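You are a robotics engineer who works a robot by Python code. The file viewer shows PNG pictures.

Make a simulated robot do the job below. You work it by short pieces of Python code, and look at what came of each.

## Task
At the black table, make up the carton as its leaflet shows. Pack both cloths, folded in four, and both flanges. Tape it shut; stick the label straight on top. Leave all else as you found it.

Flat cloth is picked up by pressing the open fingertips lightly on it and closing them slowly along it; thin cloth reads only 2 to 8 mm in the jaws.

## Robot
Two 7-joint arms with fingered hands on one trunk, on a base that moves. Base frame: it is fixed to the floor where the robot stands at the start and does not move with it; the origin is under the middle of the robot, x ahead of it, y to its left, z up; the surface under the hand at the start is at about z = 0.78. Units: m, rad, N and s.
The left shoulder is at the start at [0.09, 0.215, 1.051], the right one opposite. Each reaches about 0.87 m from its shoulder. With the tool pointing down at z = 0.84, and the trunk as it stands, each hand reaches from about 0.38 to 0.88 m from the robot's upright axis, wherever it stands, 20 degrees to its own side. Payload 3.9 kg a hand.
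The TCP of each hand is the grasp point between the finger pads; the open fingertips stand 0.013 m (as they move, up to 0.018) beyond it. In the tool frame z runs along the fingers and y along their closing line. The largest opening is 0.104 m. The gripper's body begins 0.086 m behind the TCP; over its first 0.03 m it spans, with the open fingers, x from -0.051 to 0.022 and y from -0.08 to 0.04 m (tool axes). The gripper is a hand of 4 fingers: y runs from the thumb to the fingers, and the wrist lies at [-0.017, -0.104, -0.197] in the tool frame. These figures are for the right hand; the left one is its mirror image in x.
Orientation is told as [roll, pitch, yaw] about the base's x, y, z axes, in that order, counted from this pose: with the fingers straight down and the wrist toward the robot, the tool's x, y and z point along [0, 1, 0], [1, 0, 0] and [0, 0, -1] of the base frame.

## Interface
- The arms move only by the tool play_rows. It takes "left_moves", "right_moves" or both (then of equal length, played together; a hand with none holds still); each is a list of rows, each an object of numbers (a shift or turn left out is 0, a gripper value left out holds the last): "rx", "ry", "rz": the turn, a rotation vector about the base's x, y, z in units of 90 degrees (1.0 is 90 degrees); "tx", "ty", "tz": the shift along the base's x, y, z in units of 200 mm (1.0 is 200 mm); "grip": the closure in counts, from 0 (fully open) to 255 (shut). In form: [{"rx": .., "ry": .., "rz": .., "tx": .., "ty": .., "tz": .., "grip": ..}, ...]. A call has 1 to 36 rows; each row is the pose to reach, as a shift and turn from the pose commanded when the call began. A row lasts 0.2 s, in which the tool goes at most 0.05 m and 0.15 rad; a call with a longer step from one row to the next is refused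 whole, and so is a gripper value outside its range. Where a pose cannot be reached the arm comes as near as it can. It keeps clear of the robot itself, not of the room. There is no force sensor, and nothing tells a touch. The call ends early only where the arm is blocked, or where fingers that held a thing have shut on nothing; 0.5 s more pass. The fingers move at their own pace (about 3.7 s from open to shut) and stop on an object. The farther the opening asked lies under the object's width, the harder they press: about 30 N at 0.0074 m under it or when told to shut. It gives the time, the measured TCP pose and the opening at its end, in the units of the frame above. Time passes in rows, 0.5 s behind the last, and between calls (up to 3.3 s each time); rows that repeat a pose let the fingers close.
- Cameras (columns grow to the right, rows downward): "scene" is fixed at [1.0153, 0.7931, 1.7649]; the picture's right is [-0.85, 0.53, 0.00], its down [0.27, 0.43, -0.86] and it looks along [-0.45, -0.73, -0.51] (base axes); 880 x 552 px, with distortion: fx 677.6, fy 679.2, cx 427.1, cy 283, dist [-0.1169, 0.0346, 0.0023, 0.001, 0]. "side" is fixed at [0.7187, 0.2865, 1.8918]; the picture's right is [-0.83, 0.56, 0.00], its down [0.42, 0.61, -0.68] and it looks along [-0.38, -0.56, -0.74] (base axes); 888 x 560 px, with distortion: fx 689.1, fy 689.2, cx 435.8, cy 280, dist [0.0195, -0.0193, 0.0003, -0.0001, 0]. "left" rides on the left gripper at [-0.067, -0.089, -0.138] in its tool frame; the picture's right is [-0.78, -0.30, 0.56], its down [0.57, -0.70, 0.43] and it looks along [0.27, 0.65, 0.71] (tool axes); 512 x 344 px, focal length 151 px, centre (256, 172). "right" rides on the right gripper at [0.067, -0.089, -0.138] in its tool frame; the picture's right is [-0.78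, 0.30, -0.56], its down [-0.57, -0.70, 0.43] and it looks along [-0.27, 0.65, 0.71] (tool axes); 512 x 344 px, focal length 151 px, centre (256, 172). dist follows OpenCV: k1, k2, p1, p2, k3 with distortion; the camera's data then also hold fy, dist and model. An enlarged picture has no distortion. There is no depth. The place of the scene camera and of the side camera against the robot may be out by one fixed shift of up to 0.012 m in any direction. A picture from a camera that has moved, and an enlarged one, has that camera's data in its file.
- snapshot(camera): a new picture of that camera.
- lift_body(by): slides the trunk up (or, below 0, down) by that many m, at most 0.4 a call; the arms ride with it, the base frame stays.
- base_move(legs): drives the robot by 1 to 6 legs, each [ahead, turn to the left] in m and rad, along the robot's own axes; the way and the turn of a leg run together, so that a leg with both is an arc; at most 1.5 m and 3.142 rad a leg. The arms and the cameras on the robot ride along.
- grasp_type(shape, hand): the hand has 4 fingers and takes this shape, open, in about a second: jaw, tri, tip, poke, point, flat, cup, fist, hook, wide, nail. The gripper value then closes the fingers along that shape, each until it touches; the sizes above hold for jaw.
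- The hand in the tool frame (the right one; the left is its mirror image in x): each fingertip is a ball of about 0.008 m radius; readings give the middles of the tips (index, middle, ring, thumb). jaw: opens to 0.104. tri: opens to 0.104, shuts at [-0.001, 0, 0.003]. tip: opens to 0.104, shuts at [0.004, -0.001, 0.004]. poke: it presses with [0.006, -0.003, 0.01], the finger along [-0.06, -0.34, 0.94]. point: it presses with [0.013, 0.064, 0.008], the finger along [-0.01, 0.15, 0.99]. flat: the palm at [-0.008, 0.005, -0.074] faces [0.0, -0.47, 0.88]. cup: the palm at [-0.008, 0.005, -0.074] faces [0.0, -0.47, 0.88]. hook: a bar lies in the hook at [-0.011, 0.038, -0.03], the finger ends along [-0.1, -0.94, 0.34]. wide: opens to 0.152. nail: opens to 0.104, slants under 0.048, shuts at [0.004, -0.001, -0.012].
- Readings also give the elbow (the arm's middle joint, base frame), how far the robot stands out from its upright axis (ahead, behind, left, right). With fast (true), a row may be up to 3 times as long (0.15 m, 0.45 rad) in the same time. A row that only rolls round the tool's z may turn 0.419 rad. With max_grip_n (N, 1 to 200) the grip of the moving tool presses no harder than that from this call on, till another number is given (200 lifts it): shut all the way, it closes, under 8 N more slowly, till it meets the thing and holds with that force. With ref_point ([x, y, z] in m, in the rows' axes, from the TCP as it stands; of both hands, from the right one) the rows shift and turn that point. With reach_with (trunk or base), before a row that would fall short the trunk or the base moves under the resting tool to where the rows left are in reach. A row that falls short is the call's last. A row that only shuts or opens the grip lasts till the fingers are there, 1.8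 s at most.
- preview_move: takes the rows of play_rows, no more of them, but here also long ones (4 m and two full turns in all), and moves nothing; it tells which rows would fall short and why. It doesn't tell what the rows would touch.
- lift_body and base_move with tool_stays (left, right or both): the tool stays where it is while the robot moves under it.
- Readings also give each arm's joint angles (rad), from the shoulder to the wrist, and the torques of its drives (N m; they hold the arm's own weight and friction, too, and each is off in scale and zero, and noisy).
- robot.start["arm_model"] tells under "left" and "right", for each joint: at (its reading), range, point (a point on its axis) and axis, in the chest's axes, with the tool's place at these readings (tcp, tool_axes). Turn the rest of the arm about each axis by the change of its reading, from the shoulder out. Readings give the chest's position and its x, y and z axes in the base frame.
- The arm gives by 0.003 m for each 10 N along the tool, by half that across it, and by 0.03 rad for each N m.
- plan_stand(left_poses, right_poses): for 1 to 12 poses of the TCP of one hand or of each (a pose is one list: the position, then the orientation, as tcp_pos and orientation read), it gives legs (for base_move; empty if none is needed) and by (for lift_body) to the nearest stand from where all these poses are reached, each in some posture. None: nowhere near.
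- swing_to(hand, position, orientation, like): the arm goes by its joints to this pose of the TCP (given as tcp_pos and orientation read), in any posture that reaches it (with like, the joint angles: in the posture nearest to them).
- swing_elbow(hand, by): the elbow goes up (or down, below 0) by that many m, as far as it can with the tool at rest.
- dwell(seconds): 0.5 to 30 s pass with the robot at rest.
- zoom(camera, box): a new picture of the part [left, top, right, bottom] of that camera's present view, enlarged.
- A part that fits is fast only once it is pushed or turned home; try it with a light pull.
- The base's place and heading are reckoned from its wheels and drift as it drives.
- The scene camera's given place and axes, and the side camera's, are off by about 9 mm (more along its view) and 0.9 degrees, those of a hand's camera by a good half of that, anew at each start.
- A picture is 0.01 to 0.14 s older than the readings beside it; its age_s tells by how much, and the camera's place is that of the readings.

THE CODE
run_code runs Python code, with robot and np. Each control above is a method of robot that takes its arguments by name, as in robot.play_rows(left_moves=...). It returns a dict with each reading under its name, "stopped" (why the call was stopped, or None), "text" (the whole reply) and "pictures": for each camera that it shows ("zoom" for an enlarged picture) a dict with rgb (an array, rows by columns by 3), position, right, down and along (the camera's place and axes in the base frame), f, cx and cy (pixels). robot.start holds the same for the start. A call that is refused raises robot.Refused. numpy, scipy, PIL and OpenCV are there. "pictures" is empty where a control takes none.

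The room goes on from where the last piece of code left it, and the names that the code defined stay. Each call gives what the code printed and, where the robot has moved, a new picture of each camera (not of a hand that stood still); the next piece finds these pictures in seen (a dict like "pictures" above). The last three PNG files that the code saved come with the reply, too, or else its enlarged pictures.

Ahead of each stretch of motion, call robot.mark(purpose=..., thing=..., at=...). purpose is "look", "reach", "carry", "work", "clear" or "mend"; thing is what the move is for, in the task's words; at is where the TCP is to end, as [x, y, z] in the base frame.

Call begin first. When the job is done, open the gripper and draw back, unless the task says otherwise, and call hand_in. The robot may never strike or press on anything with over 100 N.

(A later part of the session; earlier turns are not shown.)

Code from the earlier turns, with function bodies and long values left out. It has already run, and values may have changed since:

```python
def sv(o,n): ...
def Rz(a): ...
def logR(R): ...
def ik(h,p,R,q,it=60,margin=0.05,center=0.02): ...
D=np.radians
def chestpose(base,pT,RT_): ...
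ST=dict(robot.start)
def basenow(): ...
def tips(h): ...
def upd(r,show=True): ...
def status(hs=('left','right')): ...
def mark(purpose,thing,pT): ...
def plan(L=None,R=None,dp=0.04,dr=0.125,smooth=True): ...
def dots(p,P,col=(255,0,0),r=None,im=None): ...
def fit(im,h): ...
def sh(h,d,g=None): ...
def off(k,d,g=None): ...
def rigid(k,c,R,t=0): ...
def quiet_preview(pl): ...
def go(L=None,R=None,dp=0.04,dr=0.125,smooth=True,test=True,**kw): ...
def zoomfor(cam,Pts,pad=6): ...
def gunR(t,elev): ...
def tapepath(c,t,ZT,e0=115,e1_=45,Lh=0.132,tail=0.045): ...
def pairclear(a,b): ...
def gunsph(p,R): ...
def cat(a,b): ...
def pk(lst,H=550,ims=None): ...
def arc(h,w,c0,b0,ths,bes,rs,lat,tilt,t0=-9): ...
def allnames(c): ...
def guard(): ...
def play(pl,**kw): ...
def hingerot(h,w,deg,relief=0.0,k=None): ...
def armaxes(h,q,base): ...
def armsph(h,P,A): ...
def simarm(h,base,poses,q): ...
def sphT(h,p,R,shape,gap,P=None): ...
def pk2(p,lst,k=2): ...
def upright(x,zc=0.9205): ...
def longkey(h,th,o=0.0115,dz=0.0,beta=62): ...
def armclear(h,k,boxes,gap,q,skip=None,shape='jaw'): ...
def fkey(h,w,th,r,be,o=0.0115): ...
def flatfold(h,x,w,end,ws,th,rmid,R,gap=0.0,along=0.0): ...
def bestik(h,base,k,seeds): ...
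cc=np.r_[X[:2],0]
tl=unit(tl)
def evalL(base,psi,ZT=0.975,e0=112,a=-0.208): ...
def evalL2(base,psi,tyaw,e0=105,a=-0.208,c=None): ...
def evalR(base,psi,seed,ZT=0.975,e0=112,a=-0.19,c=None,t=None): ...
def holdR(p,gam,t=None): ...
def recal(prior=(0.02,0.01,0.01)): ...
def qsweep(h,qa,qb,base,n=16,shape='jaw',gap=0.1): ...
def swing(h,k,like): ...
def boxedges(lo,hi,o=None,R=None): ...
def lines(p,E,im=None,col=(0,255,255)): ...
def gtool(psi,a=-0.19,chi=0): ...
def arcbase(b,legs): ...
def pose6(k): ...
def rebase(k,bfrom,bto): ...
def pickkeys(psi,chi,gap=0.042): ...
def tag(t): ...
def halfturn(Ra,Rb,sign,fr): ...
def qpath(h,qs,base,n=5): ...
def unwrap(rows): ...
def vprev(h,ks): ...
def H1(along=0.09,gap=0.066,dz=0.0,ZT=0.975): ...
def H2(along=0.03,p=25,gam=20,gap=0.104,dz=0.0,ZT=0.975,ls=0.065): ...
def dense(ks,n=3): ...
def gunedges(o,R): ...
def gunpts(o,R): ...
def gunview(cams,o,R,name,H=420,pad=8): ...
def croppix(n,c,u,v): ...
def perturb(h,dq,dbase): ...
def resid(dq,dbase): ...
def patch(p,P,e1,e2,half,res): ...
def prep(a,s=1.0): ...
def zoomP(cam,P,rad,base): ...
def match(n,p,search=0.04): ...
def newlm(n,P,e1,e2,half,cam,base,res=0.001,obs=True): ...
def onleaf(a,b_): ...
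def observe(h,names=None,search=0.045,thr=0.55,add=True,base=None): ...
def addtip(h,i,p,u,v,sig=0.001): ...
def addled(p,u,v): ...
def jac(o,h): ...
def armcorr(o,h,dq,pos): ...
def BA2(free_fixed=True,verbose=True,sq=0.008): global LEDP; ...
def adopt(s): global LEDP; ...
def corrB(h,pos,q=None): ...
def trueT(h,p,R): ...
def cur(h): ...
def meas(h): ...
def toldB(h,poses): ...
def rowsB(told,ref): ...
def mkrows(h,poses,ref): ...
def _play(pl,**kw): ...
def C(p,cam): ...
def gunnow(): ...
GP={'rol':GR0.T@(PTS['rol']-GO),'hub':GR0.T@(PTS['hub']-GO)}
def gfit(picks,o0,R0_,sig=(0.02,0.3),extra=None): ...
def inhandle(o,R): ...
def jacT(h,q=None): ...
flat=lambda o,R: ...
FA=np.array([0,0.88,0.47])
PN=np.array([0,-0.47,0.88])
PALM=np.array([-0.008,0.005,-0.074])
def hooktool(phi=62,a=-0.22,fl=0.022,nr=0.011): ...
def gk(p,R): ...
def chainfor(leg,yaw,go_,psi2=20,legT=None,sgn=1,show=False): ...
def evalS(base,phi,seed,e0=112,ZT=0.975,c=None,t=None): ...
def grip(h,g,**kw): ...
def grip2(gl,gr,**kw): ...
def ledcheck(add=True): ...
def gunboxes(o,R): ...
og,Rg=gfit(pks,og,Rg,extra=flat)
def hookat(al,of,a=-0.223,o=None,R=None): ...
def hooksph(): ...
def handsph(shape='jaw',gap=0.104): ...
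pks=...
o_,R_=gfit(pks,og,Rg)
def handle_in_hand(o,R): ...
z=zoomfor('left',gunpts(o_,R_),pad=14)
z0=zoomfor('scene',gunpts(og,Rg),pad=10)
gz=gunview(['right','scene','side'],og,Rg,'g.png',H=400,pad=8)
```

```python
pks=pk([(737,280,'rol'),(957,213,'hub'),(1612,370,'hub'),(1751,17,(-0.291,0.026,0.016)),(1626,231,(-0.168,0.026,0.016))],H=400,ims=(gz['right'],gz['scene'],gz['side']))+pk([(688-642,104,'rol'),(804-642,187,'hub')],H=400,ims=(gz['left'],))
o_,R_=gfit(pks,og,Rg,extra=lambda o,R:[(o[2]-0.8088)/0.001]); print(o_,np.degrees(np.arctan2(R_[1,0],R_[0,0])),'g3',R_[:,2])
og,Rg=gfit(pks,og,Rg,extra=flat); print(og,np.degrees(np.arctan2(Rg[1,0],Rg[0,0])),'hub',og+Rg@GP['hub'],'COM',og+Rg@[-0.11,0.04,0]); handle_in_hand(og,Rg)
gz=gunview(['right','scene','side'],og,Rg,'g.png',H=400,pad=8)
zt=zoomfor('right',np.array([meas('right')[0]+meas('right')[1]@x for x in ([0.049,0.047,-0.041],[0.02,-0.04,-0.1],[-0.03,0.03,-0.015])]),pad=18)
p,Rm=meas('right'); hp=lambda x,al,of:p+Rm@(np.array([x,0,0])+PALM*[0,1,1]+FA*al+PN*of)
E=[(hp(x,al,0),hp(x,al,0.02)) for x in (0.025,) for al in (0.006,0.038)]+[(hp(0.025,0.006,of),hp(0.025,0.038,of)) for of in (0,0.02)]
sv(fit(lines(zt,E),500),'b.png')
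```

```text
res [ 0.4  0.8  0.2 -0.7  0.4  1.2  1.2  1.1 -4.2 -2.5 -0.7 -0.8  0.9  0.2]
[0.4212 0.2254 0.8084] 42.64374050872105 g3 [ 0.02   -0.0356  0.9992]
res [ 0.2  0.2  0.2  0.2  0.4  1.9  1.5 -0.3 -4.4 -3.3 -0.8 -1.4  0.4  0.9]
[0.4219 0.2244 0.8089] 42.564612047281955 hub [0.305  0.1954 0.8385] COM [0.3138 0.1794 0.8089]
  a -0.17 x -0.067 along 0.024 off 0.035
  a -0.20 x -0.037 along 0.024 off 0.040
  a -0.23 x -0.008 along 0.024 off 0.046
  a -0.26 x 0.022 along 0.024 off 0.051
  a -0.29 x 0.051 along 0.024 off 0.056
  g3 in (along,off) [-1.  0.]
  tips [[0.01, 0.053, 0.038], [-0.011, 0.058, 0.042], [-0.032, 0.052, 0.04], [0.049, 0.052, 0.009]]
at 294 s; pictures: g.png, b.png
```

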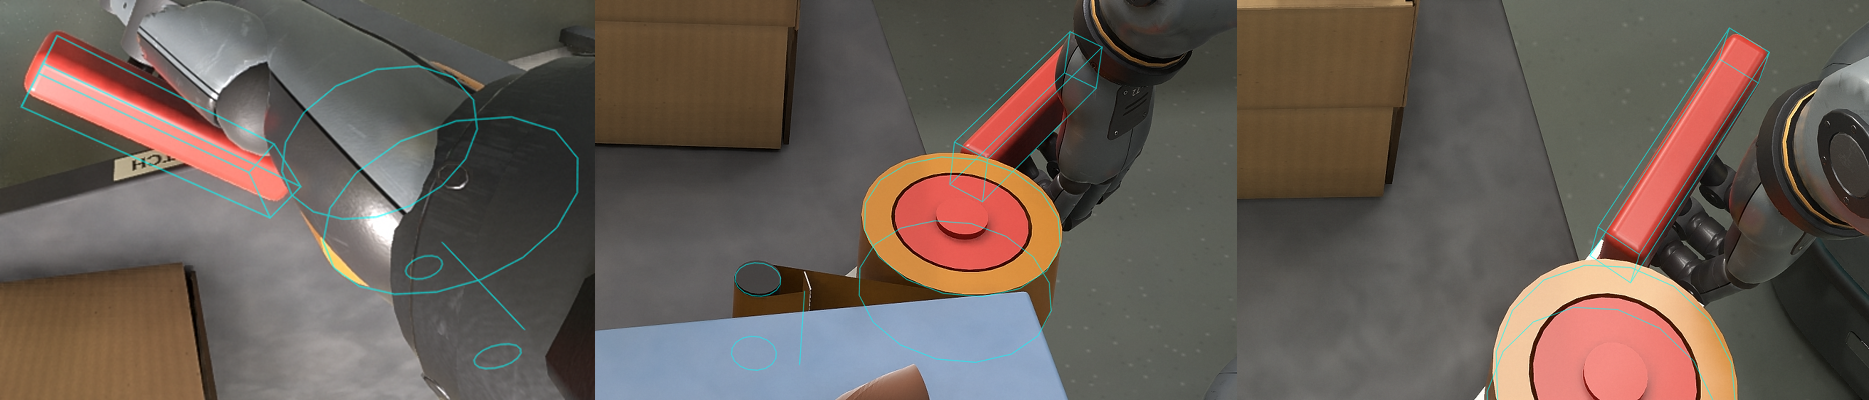

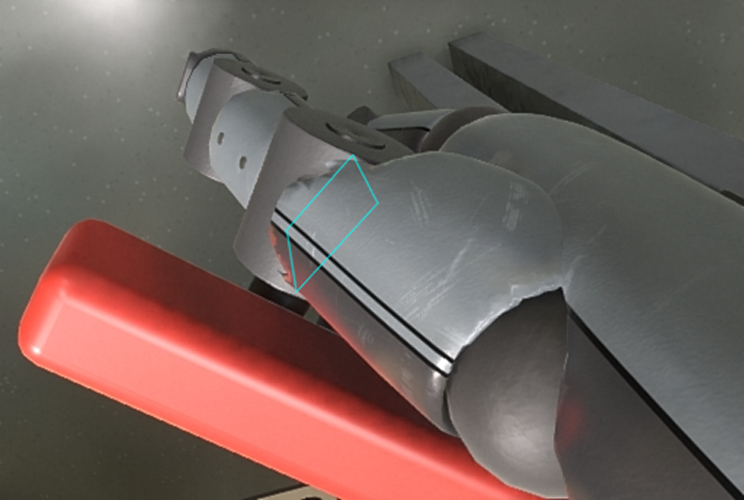

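```python
ksH=[hookat(0.023,0.046,a=-0.259),hookat(0.025,0.022,a=-0.259)]
pl=plan(R=ksH,dp=0.018,dr=0.08); t=quiet_preview(pl); print(t[:100]); assert t.startswith('every')
mark('reach','tape gun',ksH[-1][0]); play(pl); status(['right'])
gz=gunview(['right','scene','side'],og,Rg,'g.png',H=400,pad=8)
zt=zoomfor('right',np.array([meas('right')[0]+meas('right')[1]@x for x in ([0.049,0.047,-0.041],[0.02,-0.04,-0.1],[-0.03,0.03,-0.015])]),pad=18)
z2=zoomfor('side',np.vstack([tips('right'),og+Rg@[-0.3,0.026,0.016]]),pad=14)
sv(np.hstack([fit(lines(zt,gunedges(og,Rg)),480),fit(dots(z2,tips('right'),r=0.008),480)]),'b.png')
```

```text
every row is in reach
right fingertips at the last pose, as now bent (base frame): [[0.214, -0.047, 
t 295.8 base [-0.295 -0.084  0.442  1.25 ]
right tcp [0.2353 0.0277 0.8035] err [-1.1  0.4  0.1] mm [ 0.1 -0.2 -0.3] gap 0.0399 q [ 1.31  0.45 -1.87  1.47  1.18 -1.32 -0.39] tau [17.01, 3.38, 7.79, -0.15, -0.72, -0.33, -0.05]
at 296 s; pictures: scene, right, side, g.png, b.png
```

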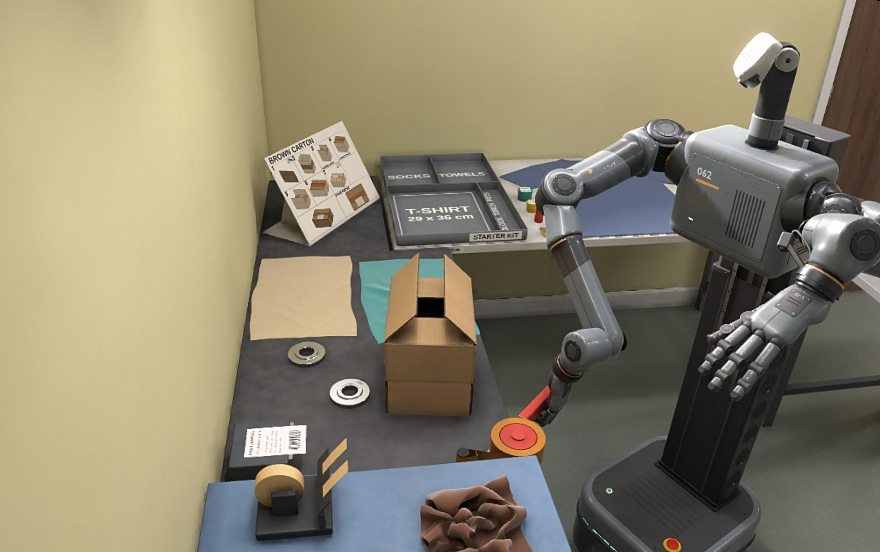

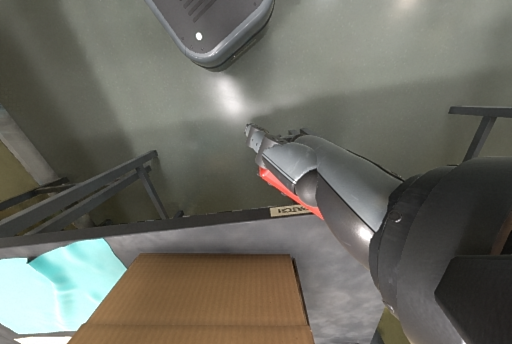

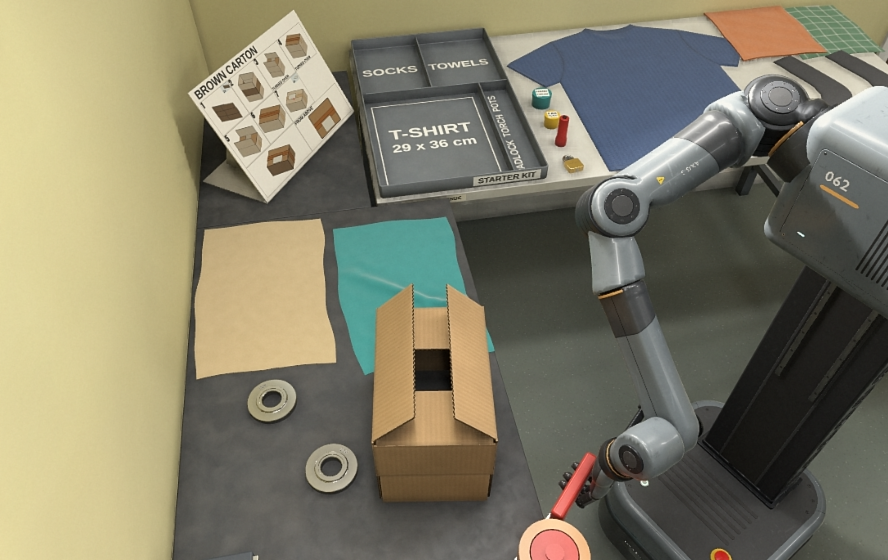

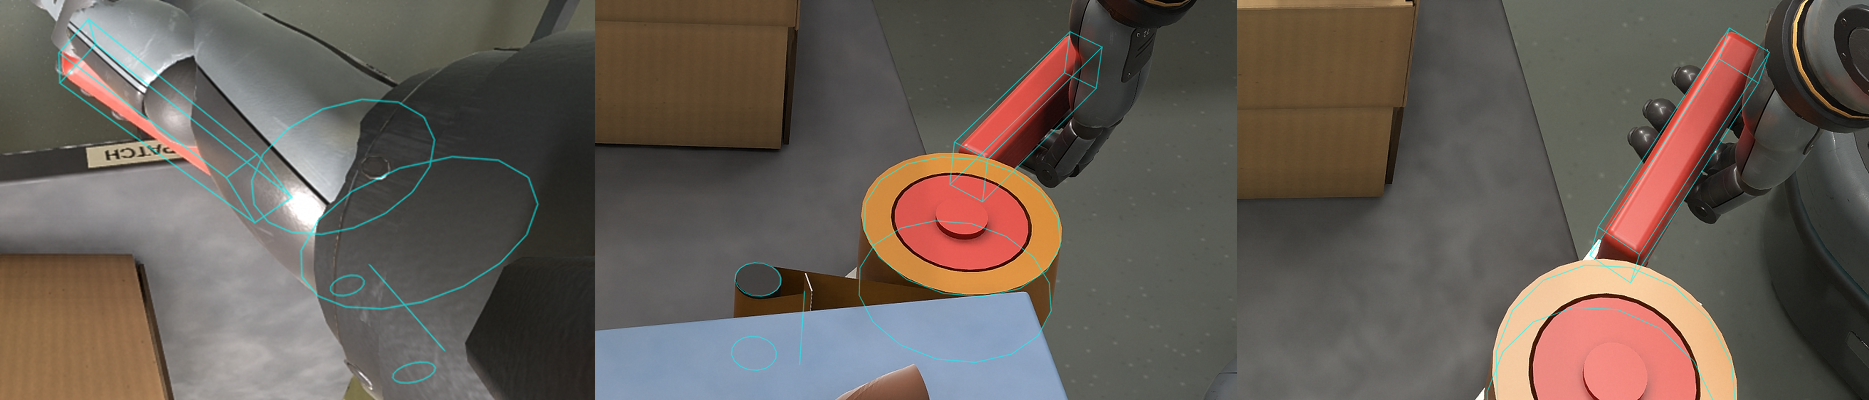

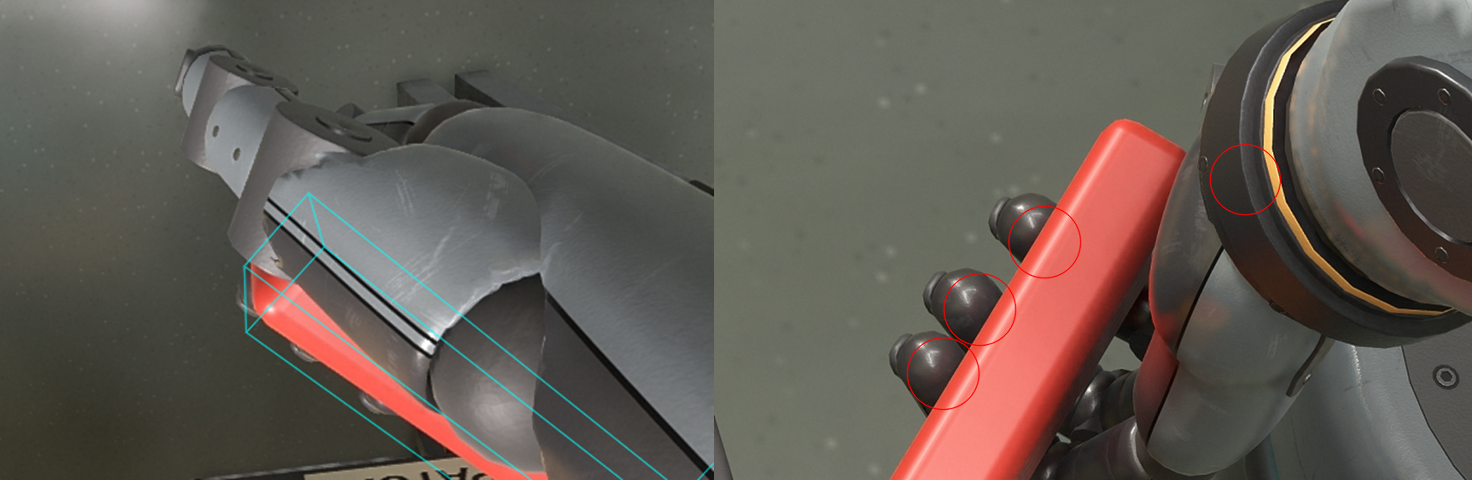

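```python
go(R=[hookat(0.026,0.0135,a=-0.259)],test=False)
z0=zoomfor('side',gunpts(og,Rg),pad=8); im0=fit(lines(z0,gunedges(og,Rg)),400)
mark('work','tape gun',cur('right')[0]); grip('right',255); print(ST['right_finger_gap'],ST['right_fingertips'])
upd(robot.dwell(seconds=1.0)); print(ST['right_finger_gap'],ST['right_fingertips']); status(['right'])
gz=gunview(['right','scene','side'],og,Rg,'g.png',H=400,pad=8)
z2=zoomfor('side',np.vstack([tips('right'),og+Rg@[-0.3,0.026,0.016]]),pad=14); sv(np.hstack([im0,fit(np.asarray(z2['rgb']).astype('uint8'),400)]),'b.png')
```

```text
0.0224 [[0.009, 0.015, -0.0259], [-0.0118, 0.0089, -0.032], [-0.0315, 0.014, -0.0262], [0.051, 0.0464, -0.0422]]
0.0171 [[0.0079, 0.007, -0.0321], [-0.0114, 0.0048, -0.0354], [-0.031, 0.008, -0.0339], [0.052, 0.0467, -0.0422]]
t 299.2 base [-0.294 -0.084  0.442  1.25 ]
right tcp [0.2405 0.0215 0.8044] err [-1.6  0.4  0.1] mm [-0.2 -0.1  0.1] gap 0.0171 q [ 1.31  0.47 -1.87  1.48  1.17 -1.32 -0.4 ] tau [18.08, 3.47, 8.26, -0.53, -0.84, -0.6, 0.15]
at 299 s; pictures: scene, right, side, g.png, b.png
```

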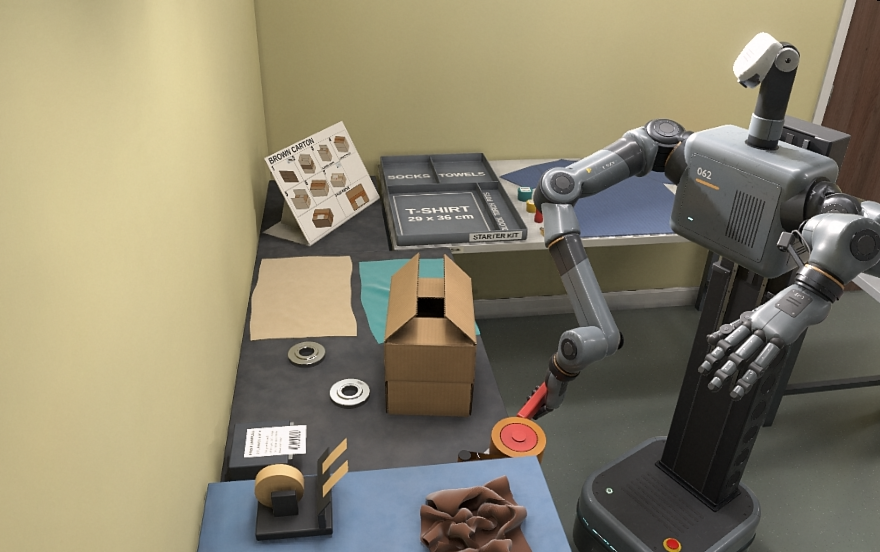

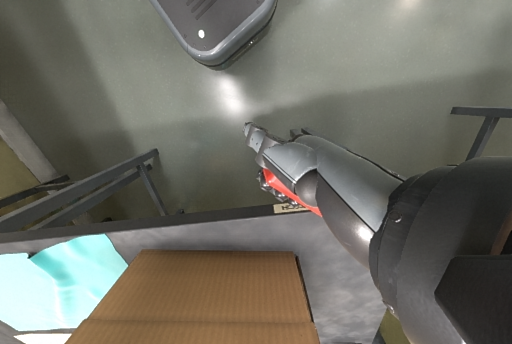

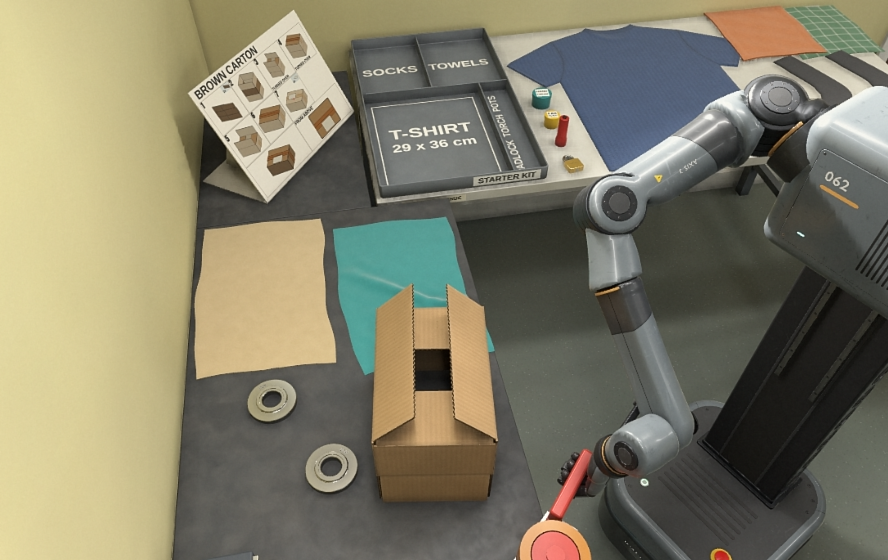

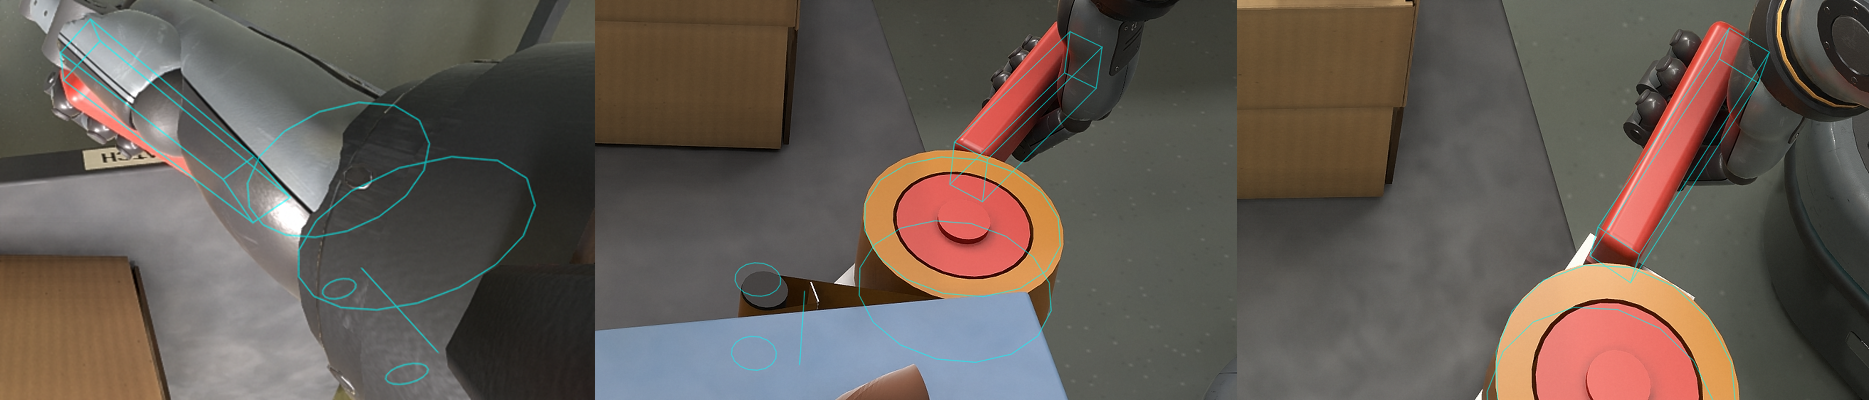

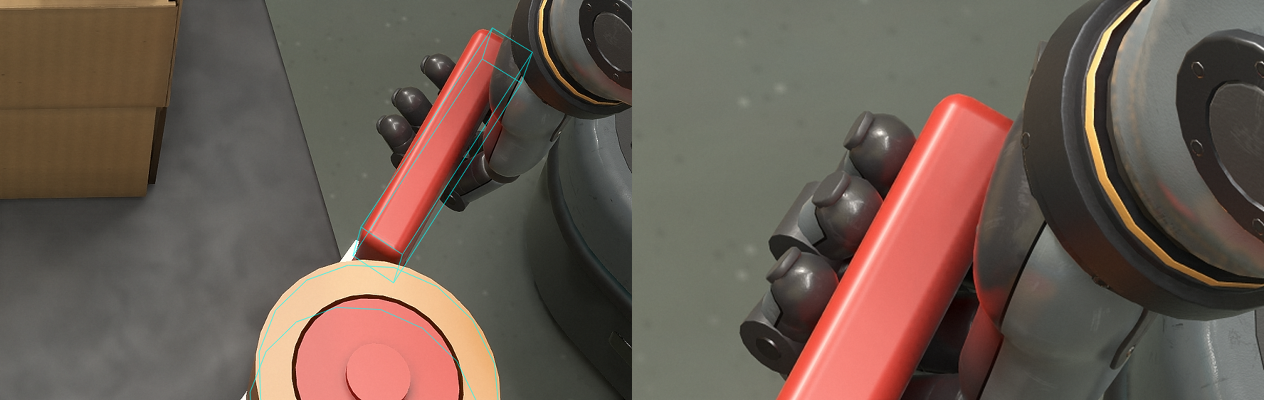

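```python
pks=pk([(764,290,'rol'),(963,217,'hub'),(1618,379,'hub'),(1734,29,(-0.291,0.026,0.016)),(1621,241,(-0.168,0.026,0.016))],H=400,ims=(gz['right'],gz['scene'],gz['side']))
o_,R_=gfit(pks,og,Rg,extra=lambda o,R:[(o[2]-0.8088)/0.001]); print(o_,np.round(np.degrees(logR(R_@Rg.T)),1)); handle_in_hand(o_,R_)
p_,Rm_=meas('right'); GINT=(Rm_.T@(o_-p_),Rm_.T@R_)
mark('carry','tape gun',cur('right')[0]+[0.02,-0.02,0.03])
k0=cur('right'); c0=k0[0]+k0[1]@PALM
go(R=[off(k0,[0.003,-0.003,0.018]),rigid(off(k0,[0.01,-0.015,0.035]),c0,Rz(D(-6)))],dp=0.012,dr=0.04); status(['right']); print(ST['right_fingertips'])
gz=gunview(['right','scene','side'],*gunnow(),'g.png',H=400,pad=8); gz['left']=zoomfor('left',gunpts(*gunnow()),pad=14); sv(fit(lines(gz['left'],gunedges(*gunnow())),400),'b.png')
```

```text
res [ 0.   0.5  0.6 -0.6  0.4  0.8  0.5  1.  -2.3 -2.5]
[0.4198 0.2324 0.8088] [-1.8  1.2  2.8]
  a -0.17 x -0.104 along 0.020 off 0.016
  a -0.20 x -0.074 along 0.019 off 0.017
  a -0.23 x -0.044 along 0.018 off 0.019
  a -0.26 x -0.014 along 0.017 off 0.020
  a -0.29 x 0.016 along 0.016 off 0.021
  g3 in (along,off) [-1. -0.]
  tips [[0.008, 0.021, 0.036], [-0.011, 0.018, 0.034], [-0.031, 0.021, 0.034], [0.052, 0.052, 0.008]]
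t 300.9 base [-0.294 -0.084  0.442  1.251]
right tcp [0.2432 0.0019 0.8395] err [-1.2  0.7  0.2] mm [-0.2 -0.1  0. ] gap 0.0101 q [ 1.36  0.57 -1.84  1.58  1.24 -1.37 -0.33] tau [18.81, 5.21, 9.36, -0.24, -1.1, -0.41, 0.18]
[[0.0082, -0.0033, -0.0415], [-0.0108, -0.0019, -0.0408], [-0.0311, 0.0048, -0.037], [0.052, 0.0467, -0.0422]]
at 301 s; pictures: scene, right, side, g.png, b.png
```

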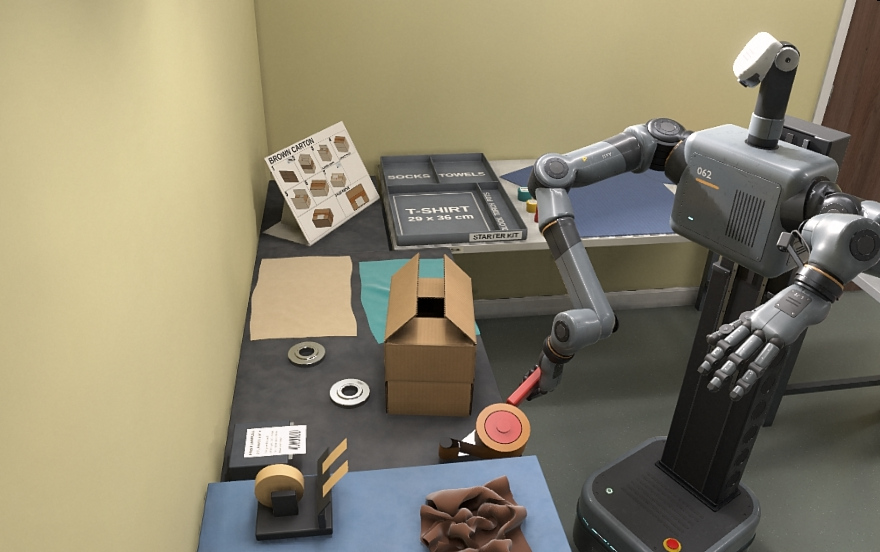

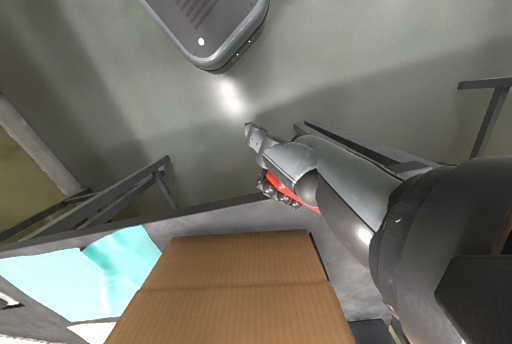

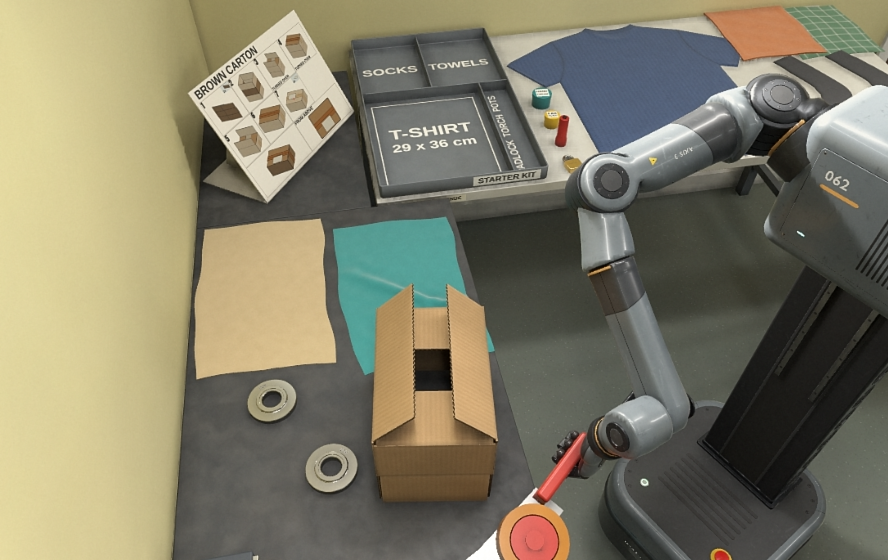

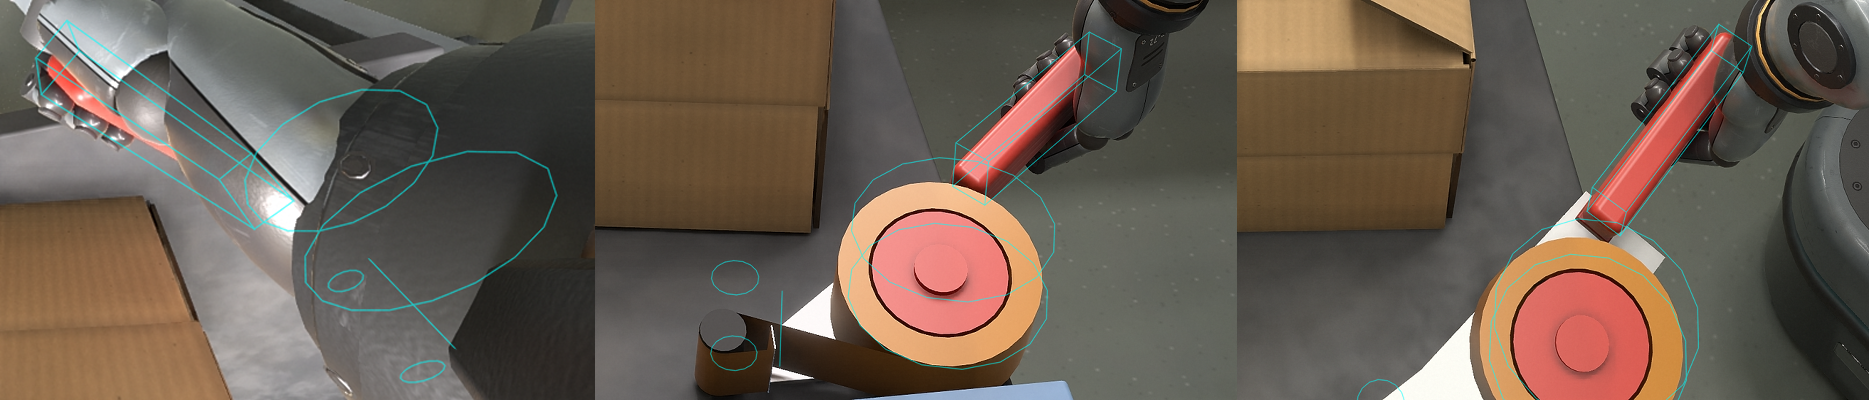

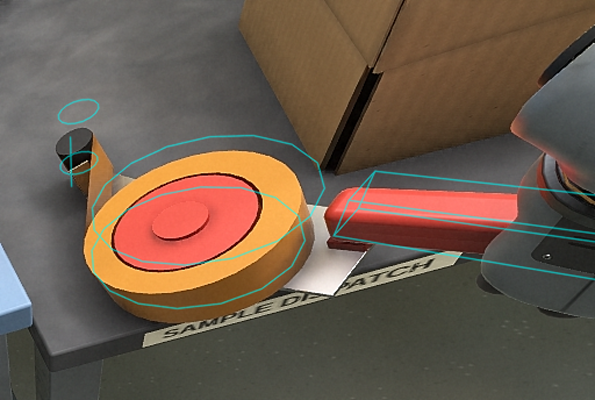

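```python
pks=pk([(723,329,'rol'),(940,267,'hub'),(1582,343,'hub'),(1606,212,(-0.168,0.026,0.016)),(970,172,(-0.168,0.026,0.016))],H=400,ims=(gz['right'],gz['scene'],gz['side']))+pk([(74,140,'rol'),(180,219,'hub')],H=400,ims=(gz['left'],))
o_,R_=gfit(pks,*gunnow()); print(o_,'axes\n',R_.T); handle_in_hand(o_,R_)
print('lowest',[np.round((o_+R_@x)[2],4) for x in ([0.012,0,-0.029],[-0.1,0.111,-0.024],[-0.175,0.07,-0.029])])
gz=gunview(['left','scene','side'],o_,R_,'g.png',H=400,pad=8)
Pz=np.vstack([tips('right'),o_+R_@[-0.3,0.026,0.016]]); sv(np.hstack([fit(np.asarray(zoomfor(c,Pz,pad=14)['rgb']).astype('uint8'),400) for c in ('right','scene','side')]),'b.png')
```

```text
res [-0.4 -0.9  1.  -0.5  0.9  0.6 -0.9  1.2 -1.2 -0.5  0.6  0.7 -0.2  0.1]
[0.4484 0.1846 0.8097] axes
 [[ 0.7866  0.5823 -0.2053]
 [-0.6161  0.7619 -0.1996]
 [ 0.0402  0.2835  0.9581]]
  a -0.17 x -0.106 along 0.030 off 0.017
  a -0.20 x -0.077 along 0.024 off 0.017
  a -0.23 x -0.048 along 0.018 off 0.017
  a -0.26 x -0.018 along 0.012 off 0.017
  a -0.29 x 0.011 along 0.006 off 0.017
  g3 in (along,off) [-0.96 -0.2 ]
  tips [[0.008, 0.008, 0.033], [-0.011, 0.01, 0.032], [-0.031, 0.017, 0.033], [0.052, 0.052, 0.008]]
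lowest [np.float64(0.7795), np.float64(0.7851), np.float64(0.8039)]
at 301 s; pictures: g.png, b.png
```

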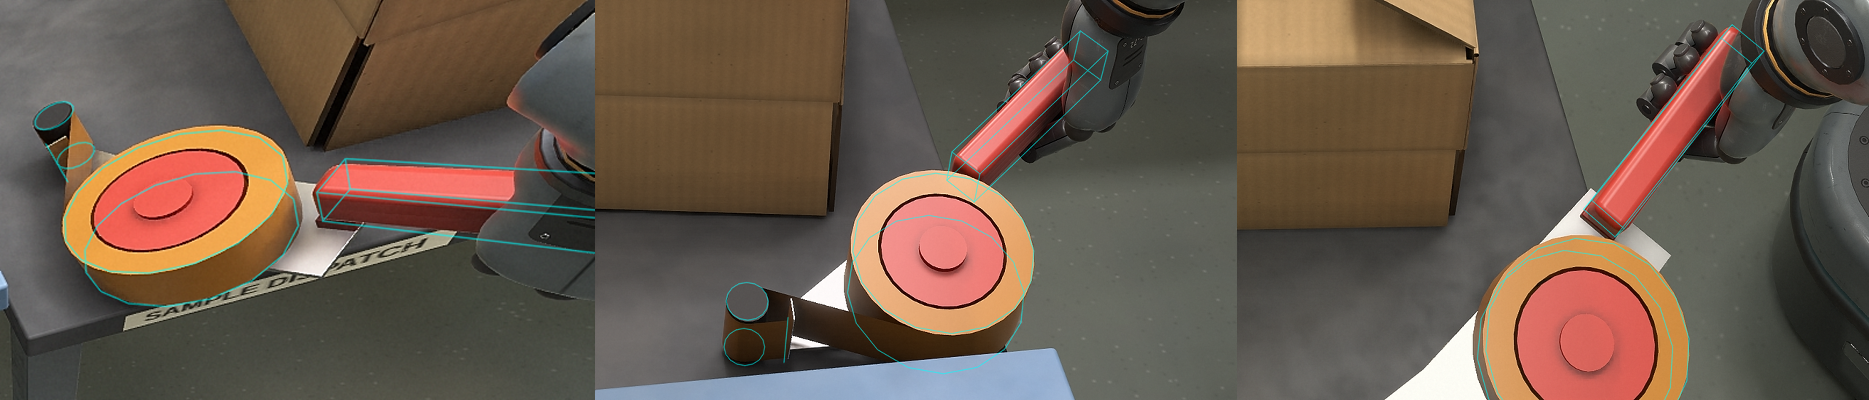

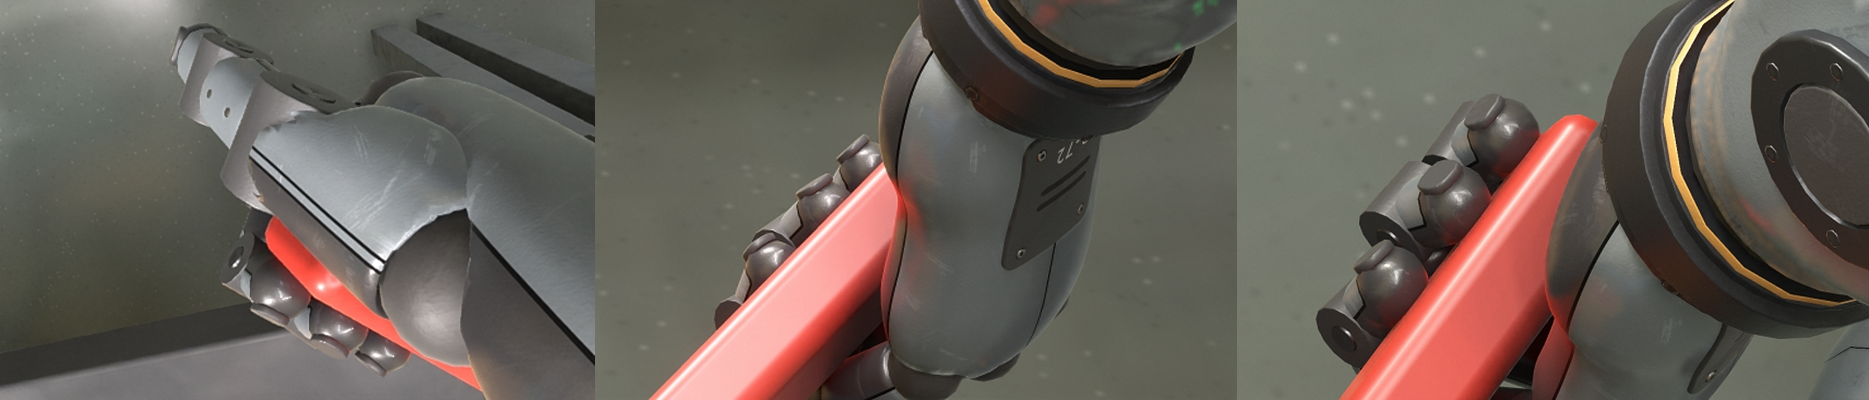

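```python
p_,Rm_=meas('right'); GINT=(Rm_.T@(o_-p_),Rm_.T@R_)
go(R=[sh('right',[0.002,0,0.022])],dp=0.0055,test=False); status(['right']); print(ST['right_fingertips'])
gz=gunview(['left','scene','side'],*gunnow(),'g.png',H=400,pad=8)
Pz=np.vstack([tips('right'),gunnow()[0]+gunnow()[1]@[-0.3,0.026,0.016]]); sv(np.hstack([fit(np.asarray(zoomfor(c,Pz,pad=14)['rgb']).astype('uint8'),400) for c in ('right','scene','side')]),'b.png')
```

```text
t 302.4 base [-0.294 -0.084  0.442  1.251]
right tcp [0.2457 0.0013 0.8611] err [-0.8  0.2 -0.1] mm [-0.1  0.1 -0.2] gap 0.0084 q [ 1.39  0.61 -1.82  1.63  1.26 -1.4  -0.34] tau [20.02, 4.48, 10.06, -0.61, -1.34, -0.5, 0.19]
[[0.0071, -0.0076, -0.0441], [-0.011, -0.0036, -0.0429], [-0.0306, 0.0038, -0.0382], [0.052, 0.0467, -0.0422]]
at 302 s; pictures: scene, right, side, g.png, b.png
```

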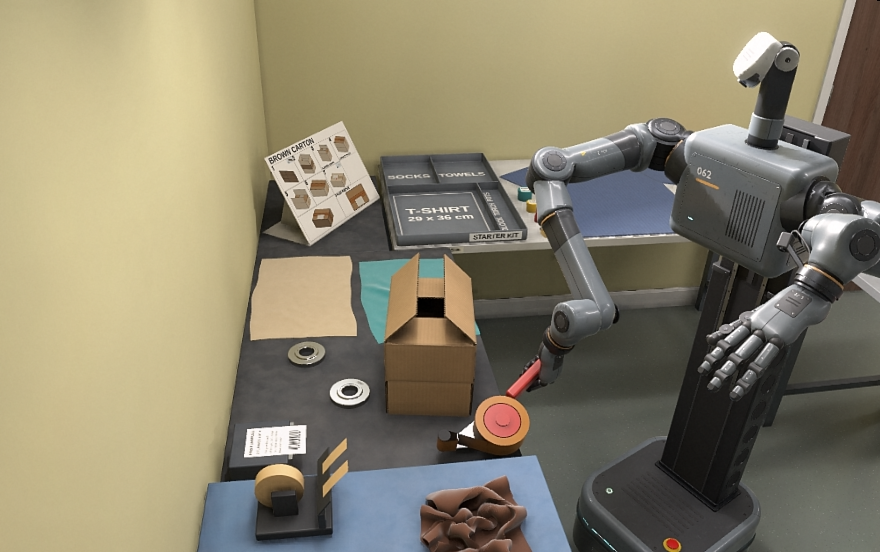

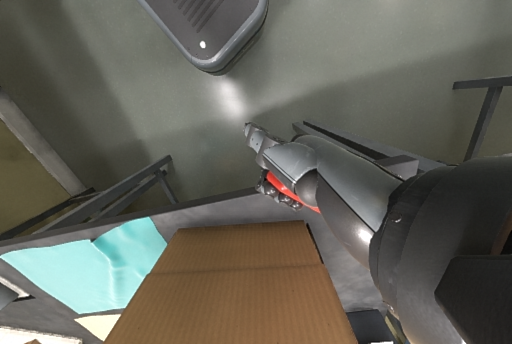

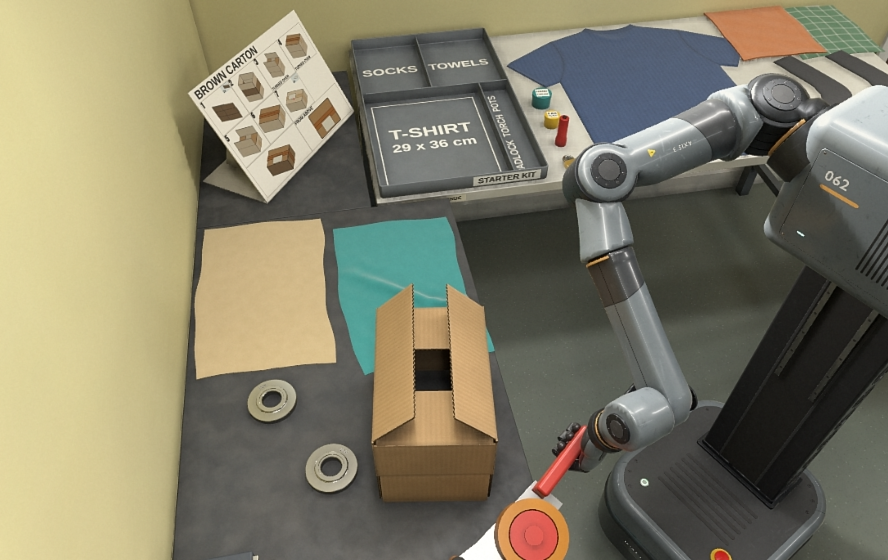

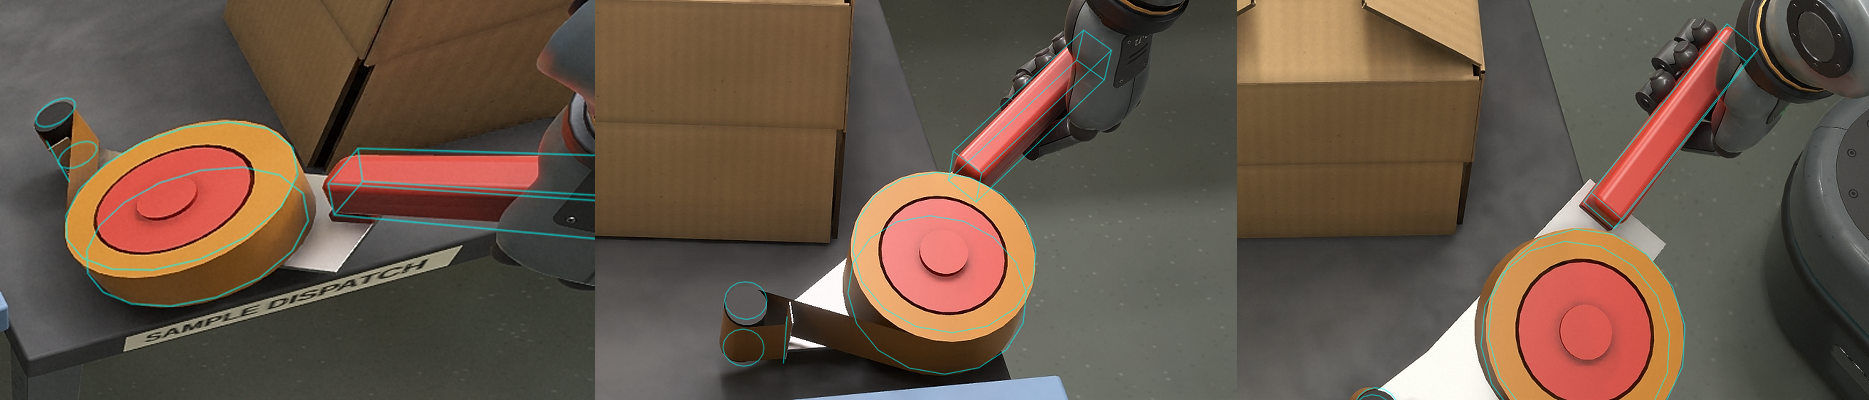

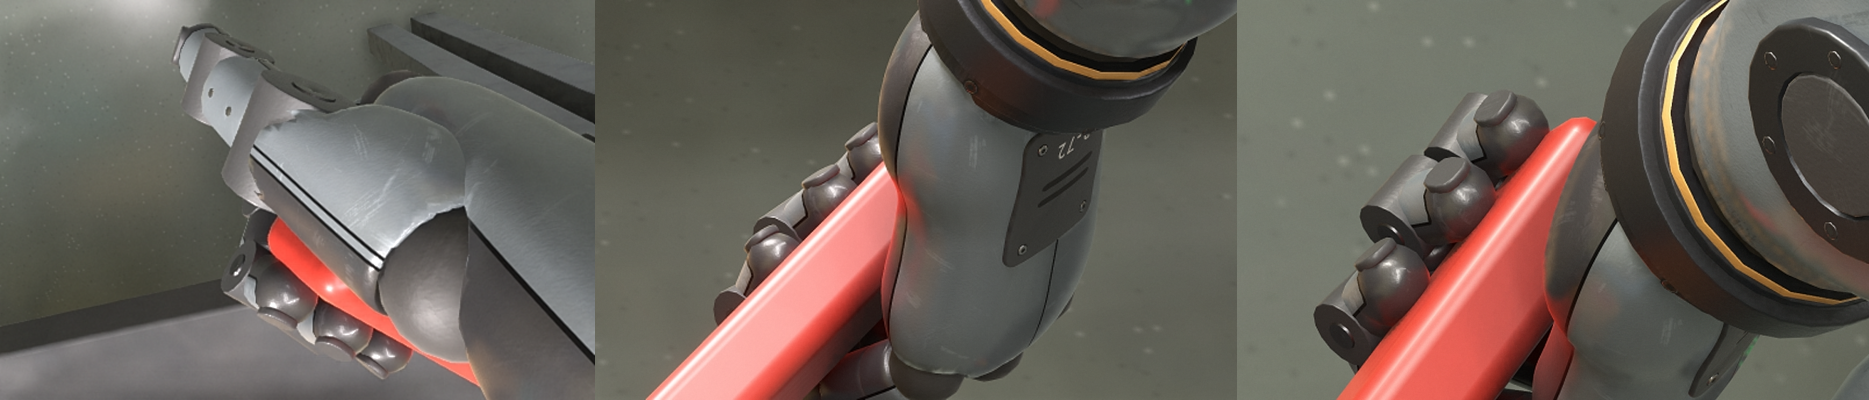

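```python
pks=pk([(55,113,'rol'),(166,198,'hub'),(745,303,'rol'),(943,251,'hub'),(1586,332,'hub'),(1608,206,(-0.168,0.026,0.016))],H=400,ims=(gz['left'],gz['scene'],gz['side']))
o_,R_=gfit(pks,*gunnow()); handle_in_hand(o_,R_); p_,Rm_=meas('right'); GINT=(Rm_.T@(o_-p_),Rm_.T@R_); print(o_)
def gk(o,R):
    Rt_=R@GINT[1].T; return (o-Rt_@GINT[0],Rt_)
def gunof(k): return k[0]+k[1]@GINT[0],k[1]@GINT[1]
def evalS(base,seed,e0=112,ZT=0.975,c=None,t=None):
    c=cc if c is None else c; t=tl if t is None else t
    g=tapepath(c,t,ZT,e0=e0); g.append((g[-1][0],gunR(t,62))); poses=[gk(*x) for x in g]; m_=4
    q=ik('right',*chestpose(base,*poses[m_]),np.array(seed,float),it=70,center=0.04)[0]
    return simarm('right',base,poses[:m_][::-1],q)[::-1]+simarm('right',base,poses[m_:],q),poses,g
b0=basenow()
for leg,zc in [((0.08,-17),1.25),((0.10,-20),1.25),((0.12,-25),1.25),((0.10,-20),1.31)]:
    base=arcbase(b0,[(leg[0],D(leg[1]))])[:3]+(zc,)
    res,poses,g=evalS(base,[0.3,0.2,-0.4,2.0,-0.4,-0.9,1.8]); print(np.round(base,2),'err %.4f'%max(r[1] for r in res))
    for i in (0,3,4,6,8): print('    ',i,np.round(res[i][0],2),'elb',np.round(res[i][3][3],2),'wr',np.round(res[i][3][6],2))
    rl=simarm('left',base,[H1()[:2],H2()[:2]],np.array([0.9,0.87,-1.03,1.9,0.6,-1.3,1.16])); print('    L',np.round(rl[0][0],2),np.round(rl[1][0],2),'%.4f'%max(r[1] for r in rl))
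    S1=sphT('left',*H1()[:2],'jaw',0.066,rl[0][3]); S2=sphT('left',*H2()[:2],'jaw',0.104,rl[1][3]); o1=[];o2=[]
    for (p,R),k,r in zip(g,poses,res):
        S=cat(gunsph(p,R),sphT('right',*k,'hook',0.0,r[3])); a=pairclear(S,S1); b=pairclear(S,S2); o1.append('%.0f %s/%s'%(a[0]*1000,a[1],a[2])); o2.append('%.0f %s/%s'%(b[0]*1000,b[1],b[2]))
    print('    H1',o1[1:5],'\n    H2',o2[3:])
```

```text
res [-0.1  0.6  0.4 -0.6 -0.2 -0.7  0.4  0.3 -0.1  0.7 -0.1 -0. ]
  a -0.17 x -0.106 along 0.034 off 0.018
  a -0.20 x -0.077 along 0.028 off 0.018
  a -0.23 x -0.047 along 0.022 off 0.018
  a -0.26 x -0.018 along 0.016 off 0.017
  a -0.29 x 0.011 along 0.011 off 0.017
  g3 in (along,off) [-0.95 -0.24]
  tips [[0.007, 0.003, 0.032], [-0.011, 0.007, 0.031], [-0.031, 0.016, 0.032], [0.052, 0.052, 0.008]]
[0.4526 0.1817 0.8285]
[-0.22 -0.06  0.15  1.25] err 0.0908
     0 [ 0.13  0.05  0.23  2.23  0.2  -0.9   1.91] elb [-0.04 -0.28  0.97] wr [ 0.28 -0.34  1.18]
     3 [ 0.48  0.02 -0.14  2.06 -0.34 -1.18  2.01] elb [ 0.04 -0.24  1.01] wr [ 0.3  -0.18  1.27]
     4 [ 0.69 -0.05 -0.36  1.73 -0.58 -1.26  2.08] elb [ 0.08 -0.19  1.04] wr [ 0.32 -0.04  1.28]
     6 [ 1.65 -0.34 -1.4   0.24  0.32 -1.11  2.53] elb [ 0.09 -0.04  1.24] wr [0.36 0.23 1.24]
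     8 [ 1.65 -0.35 -2.52  0.17  1.37 -1.02  2.63] elb [ 0.1  -0.05  1.21] wr [0.39 0.19 1.19]
    L [ 1.12  0.53 -1.12  1.46  0.73 -1.13  0.91] [-0.12 -0.26 -0.24  1.42 -1.07  0.57  0.79] 0.0000
    H1 ['202 gun/cam', '183 gun/cam', '106 gun/cam', '36 gun/cam'] 
    H2 ['72 gun/f0', '35 gun/f1', '24 gun/f2', '67 gun/f2', '78 gun/f2', '83 gun/f2', '63 gun/f2']
[-0.2  -0.06  0.09  1.25] err 0.0268
     0 [ 0.11  0.05  0.16  2.26  0.19 -0.9   1.92] elb [-0.04 -0.28  0.97] wr [ 0.28 -0.34  1.18]
     3 [ 0.46 -0.   -0.21  2.09 -0.35 -1.2   2.01] elb [ 0.05 -0.24  1.  ] wr [ 0.3  -0.18  1.27]
     4 [ 0.68 -0.07 -0.42  1.76 -0.58 -1.28  2.09] elb [ 0.09 -0.2   1.04] wr [ 0.32 -0.04  1.28]
     6 [ 1.61 -0.34 -1.22  0.36  0.12 -1.19  2.51] elb [ 0.11 -0.05  1.23] wr [0.36 0.23 1.24]
     8 [ 1.72 -0.35 -2.08  0.42  0.9  -1.1   2.71] elb [ 0.11 -0.05  1.23] wr [0.36 0.23 1.17]
    L [ 1.05  0.64 -1.1   1.62  0.69 -1.18  0.98] [ 0.36  0.69 -0.99  1.55 -2.   -0.61  2.73] 0.0000
    H1 ['202 gun/cam', '183 gun/cam', '106 gun/cam', '36 gun/cam'] 
    H2 ['72 gun/f0', '35 gun/f1', '24 gun/f2', '67 gun/f2', '78 gun/f2', '83 gun/f2', '63 gun/f2']
[-0.18 -0.06  0.01  1.25] err 0.0483
     0 [ 0.11  0.04  0.05  2.26  0.16 -0.89  1.96] elb [-0.05 -0.29  0.97] wr [ 0.28 -0.34  1.18]
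     3 [ 0.47 -0.03 -0.31  2.09 -0.37 -1.2   2.04] elb [ 0.05 -0.25  1.  ] wr [ 0.3  -0.18  1.27]
     4 [ 0.69 -0.12 -0.51  1.74 -0.58 -1.29  2.12] elb [ 0.09 -0.21  1.04] wr [ 0.32 -0.04  1.28]
     6 [ 1.91 -0.35 -1.95  0.52  0.95 -1.15  2.73] elb [ 0.12 -0.06  1.28] wr [0.36 0.22 1.24]
     8 [ 1.73 -0.35 -1.92  0.52  0.73 -1.17  2.72] elb [ 0.12 -0.08  1.24] wr [0.36 0.21 1.17]
    L [ 0.95  0.8  -1.05  1.81  0.66 -1.22  1.05] [ 0.2   0.77 -0.91  1.66 -1.99 -0.64  2.67] 0.0000
    H1 ['202 gun/cam', '183 gun/cam', '106 gun/cam', '36 gun/cam'] 
    H2 ['72 gun/f0', '35 gun/f1', '24 gun/f2', '67 gun/f2', '78 gun/f2', '83 gun/f2', '63 gun/f2']
[-0.2  -0.06  0.09  1.31] err 0.0445
     0 [-0.03  0.11  0.09  2.18  0.18 -0.68  1.99] elb [-0.09 -0.31  1.02] wr [ 0.28 -0.34  1.18]
     3 [ 0.3   0.02 -0.26  2.07 -0.4  -1.03  2.08] elb [ 0.01 -0.25  1.04] wr [ 0.3  -0.18  1.27]
     4 [ 0.53 -0.08 -0.46  1.73 -0.66 -1.15  2.15] elb [ 0.05 -0.21  1.07] wr [ 0.32 -0.04  1.28]
     6 [ 1.64 -0.35 -1.81  0.36  0.61 -1.13  2.71] elb [ 0.11 -0.05  1.28] wr [0.36 0.23 1.24]
     8 [ 1.68 -0.35 -2.32  0.5   1.02 -1.07  2.87] elb [ 0.11 -0.06  1.28] wr [0.36 0.21 1.17]
    L [ 0.99  0.6  -1.16  1.54  0.61 -1.08  1.  ] [ 0.4   0.61 -1.1   1.33 -2.08 -0.75  2.85] 0.0000
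    H1 ['202 gun/cam', '183 gun/cam', '106 gun/cam', '35 arm/arm'] 
    H2 ['72 gun/f0', '35 gun/f1', '24 gun/f2', '67 gun/f2', '78 gun/f2', '83 gun/f2', '63 gun/f2']
at 302 s; pictures: none, as the robot has not moved
```

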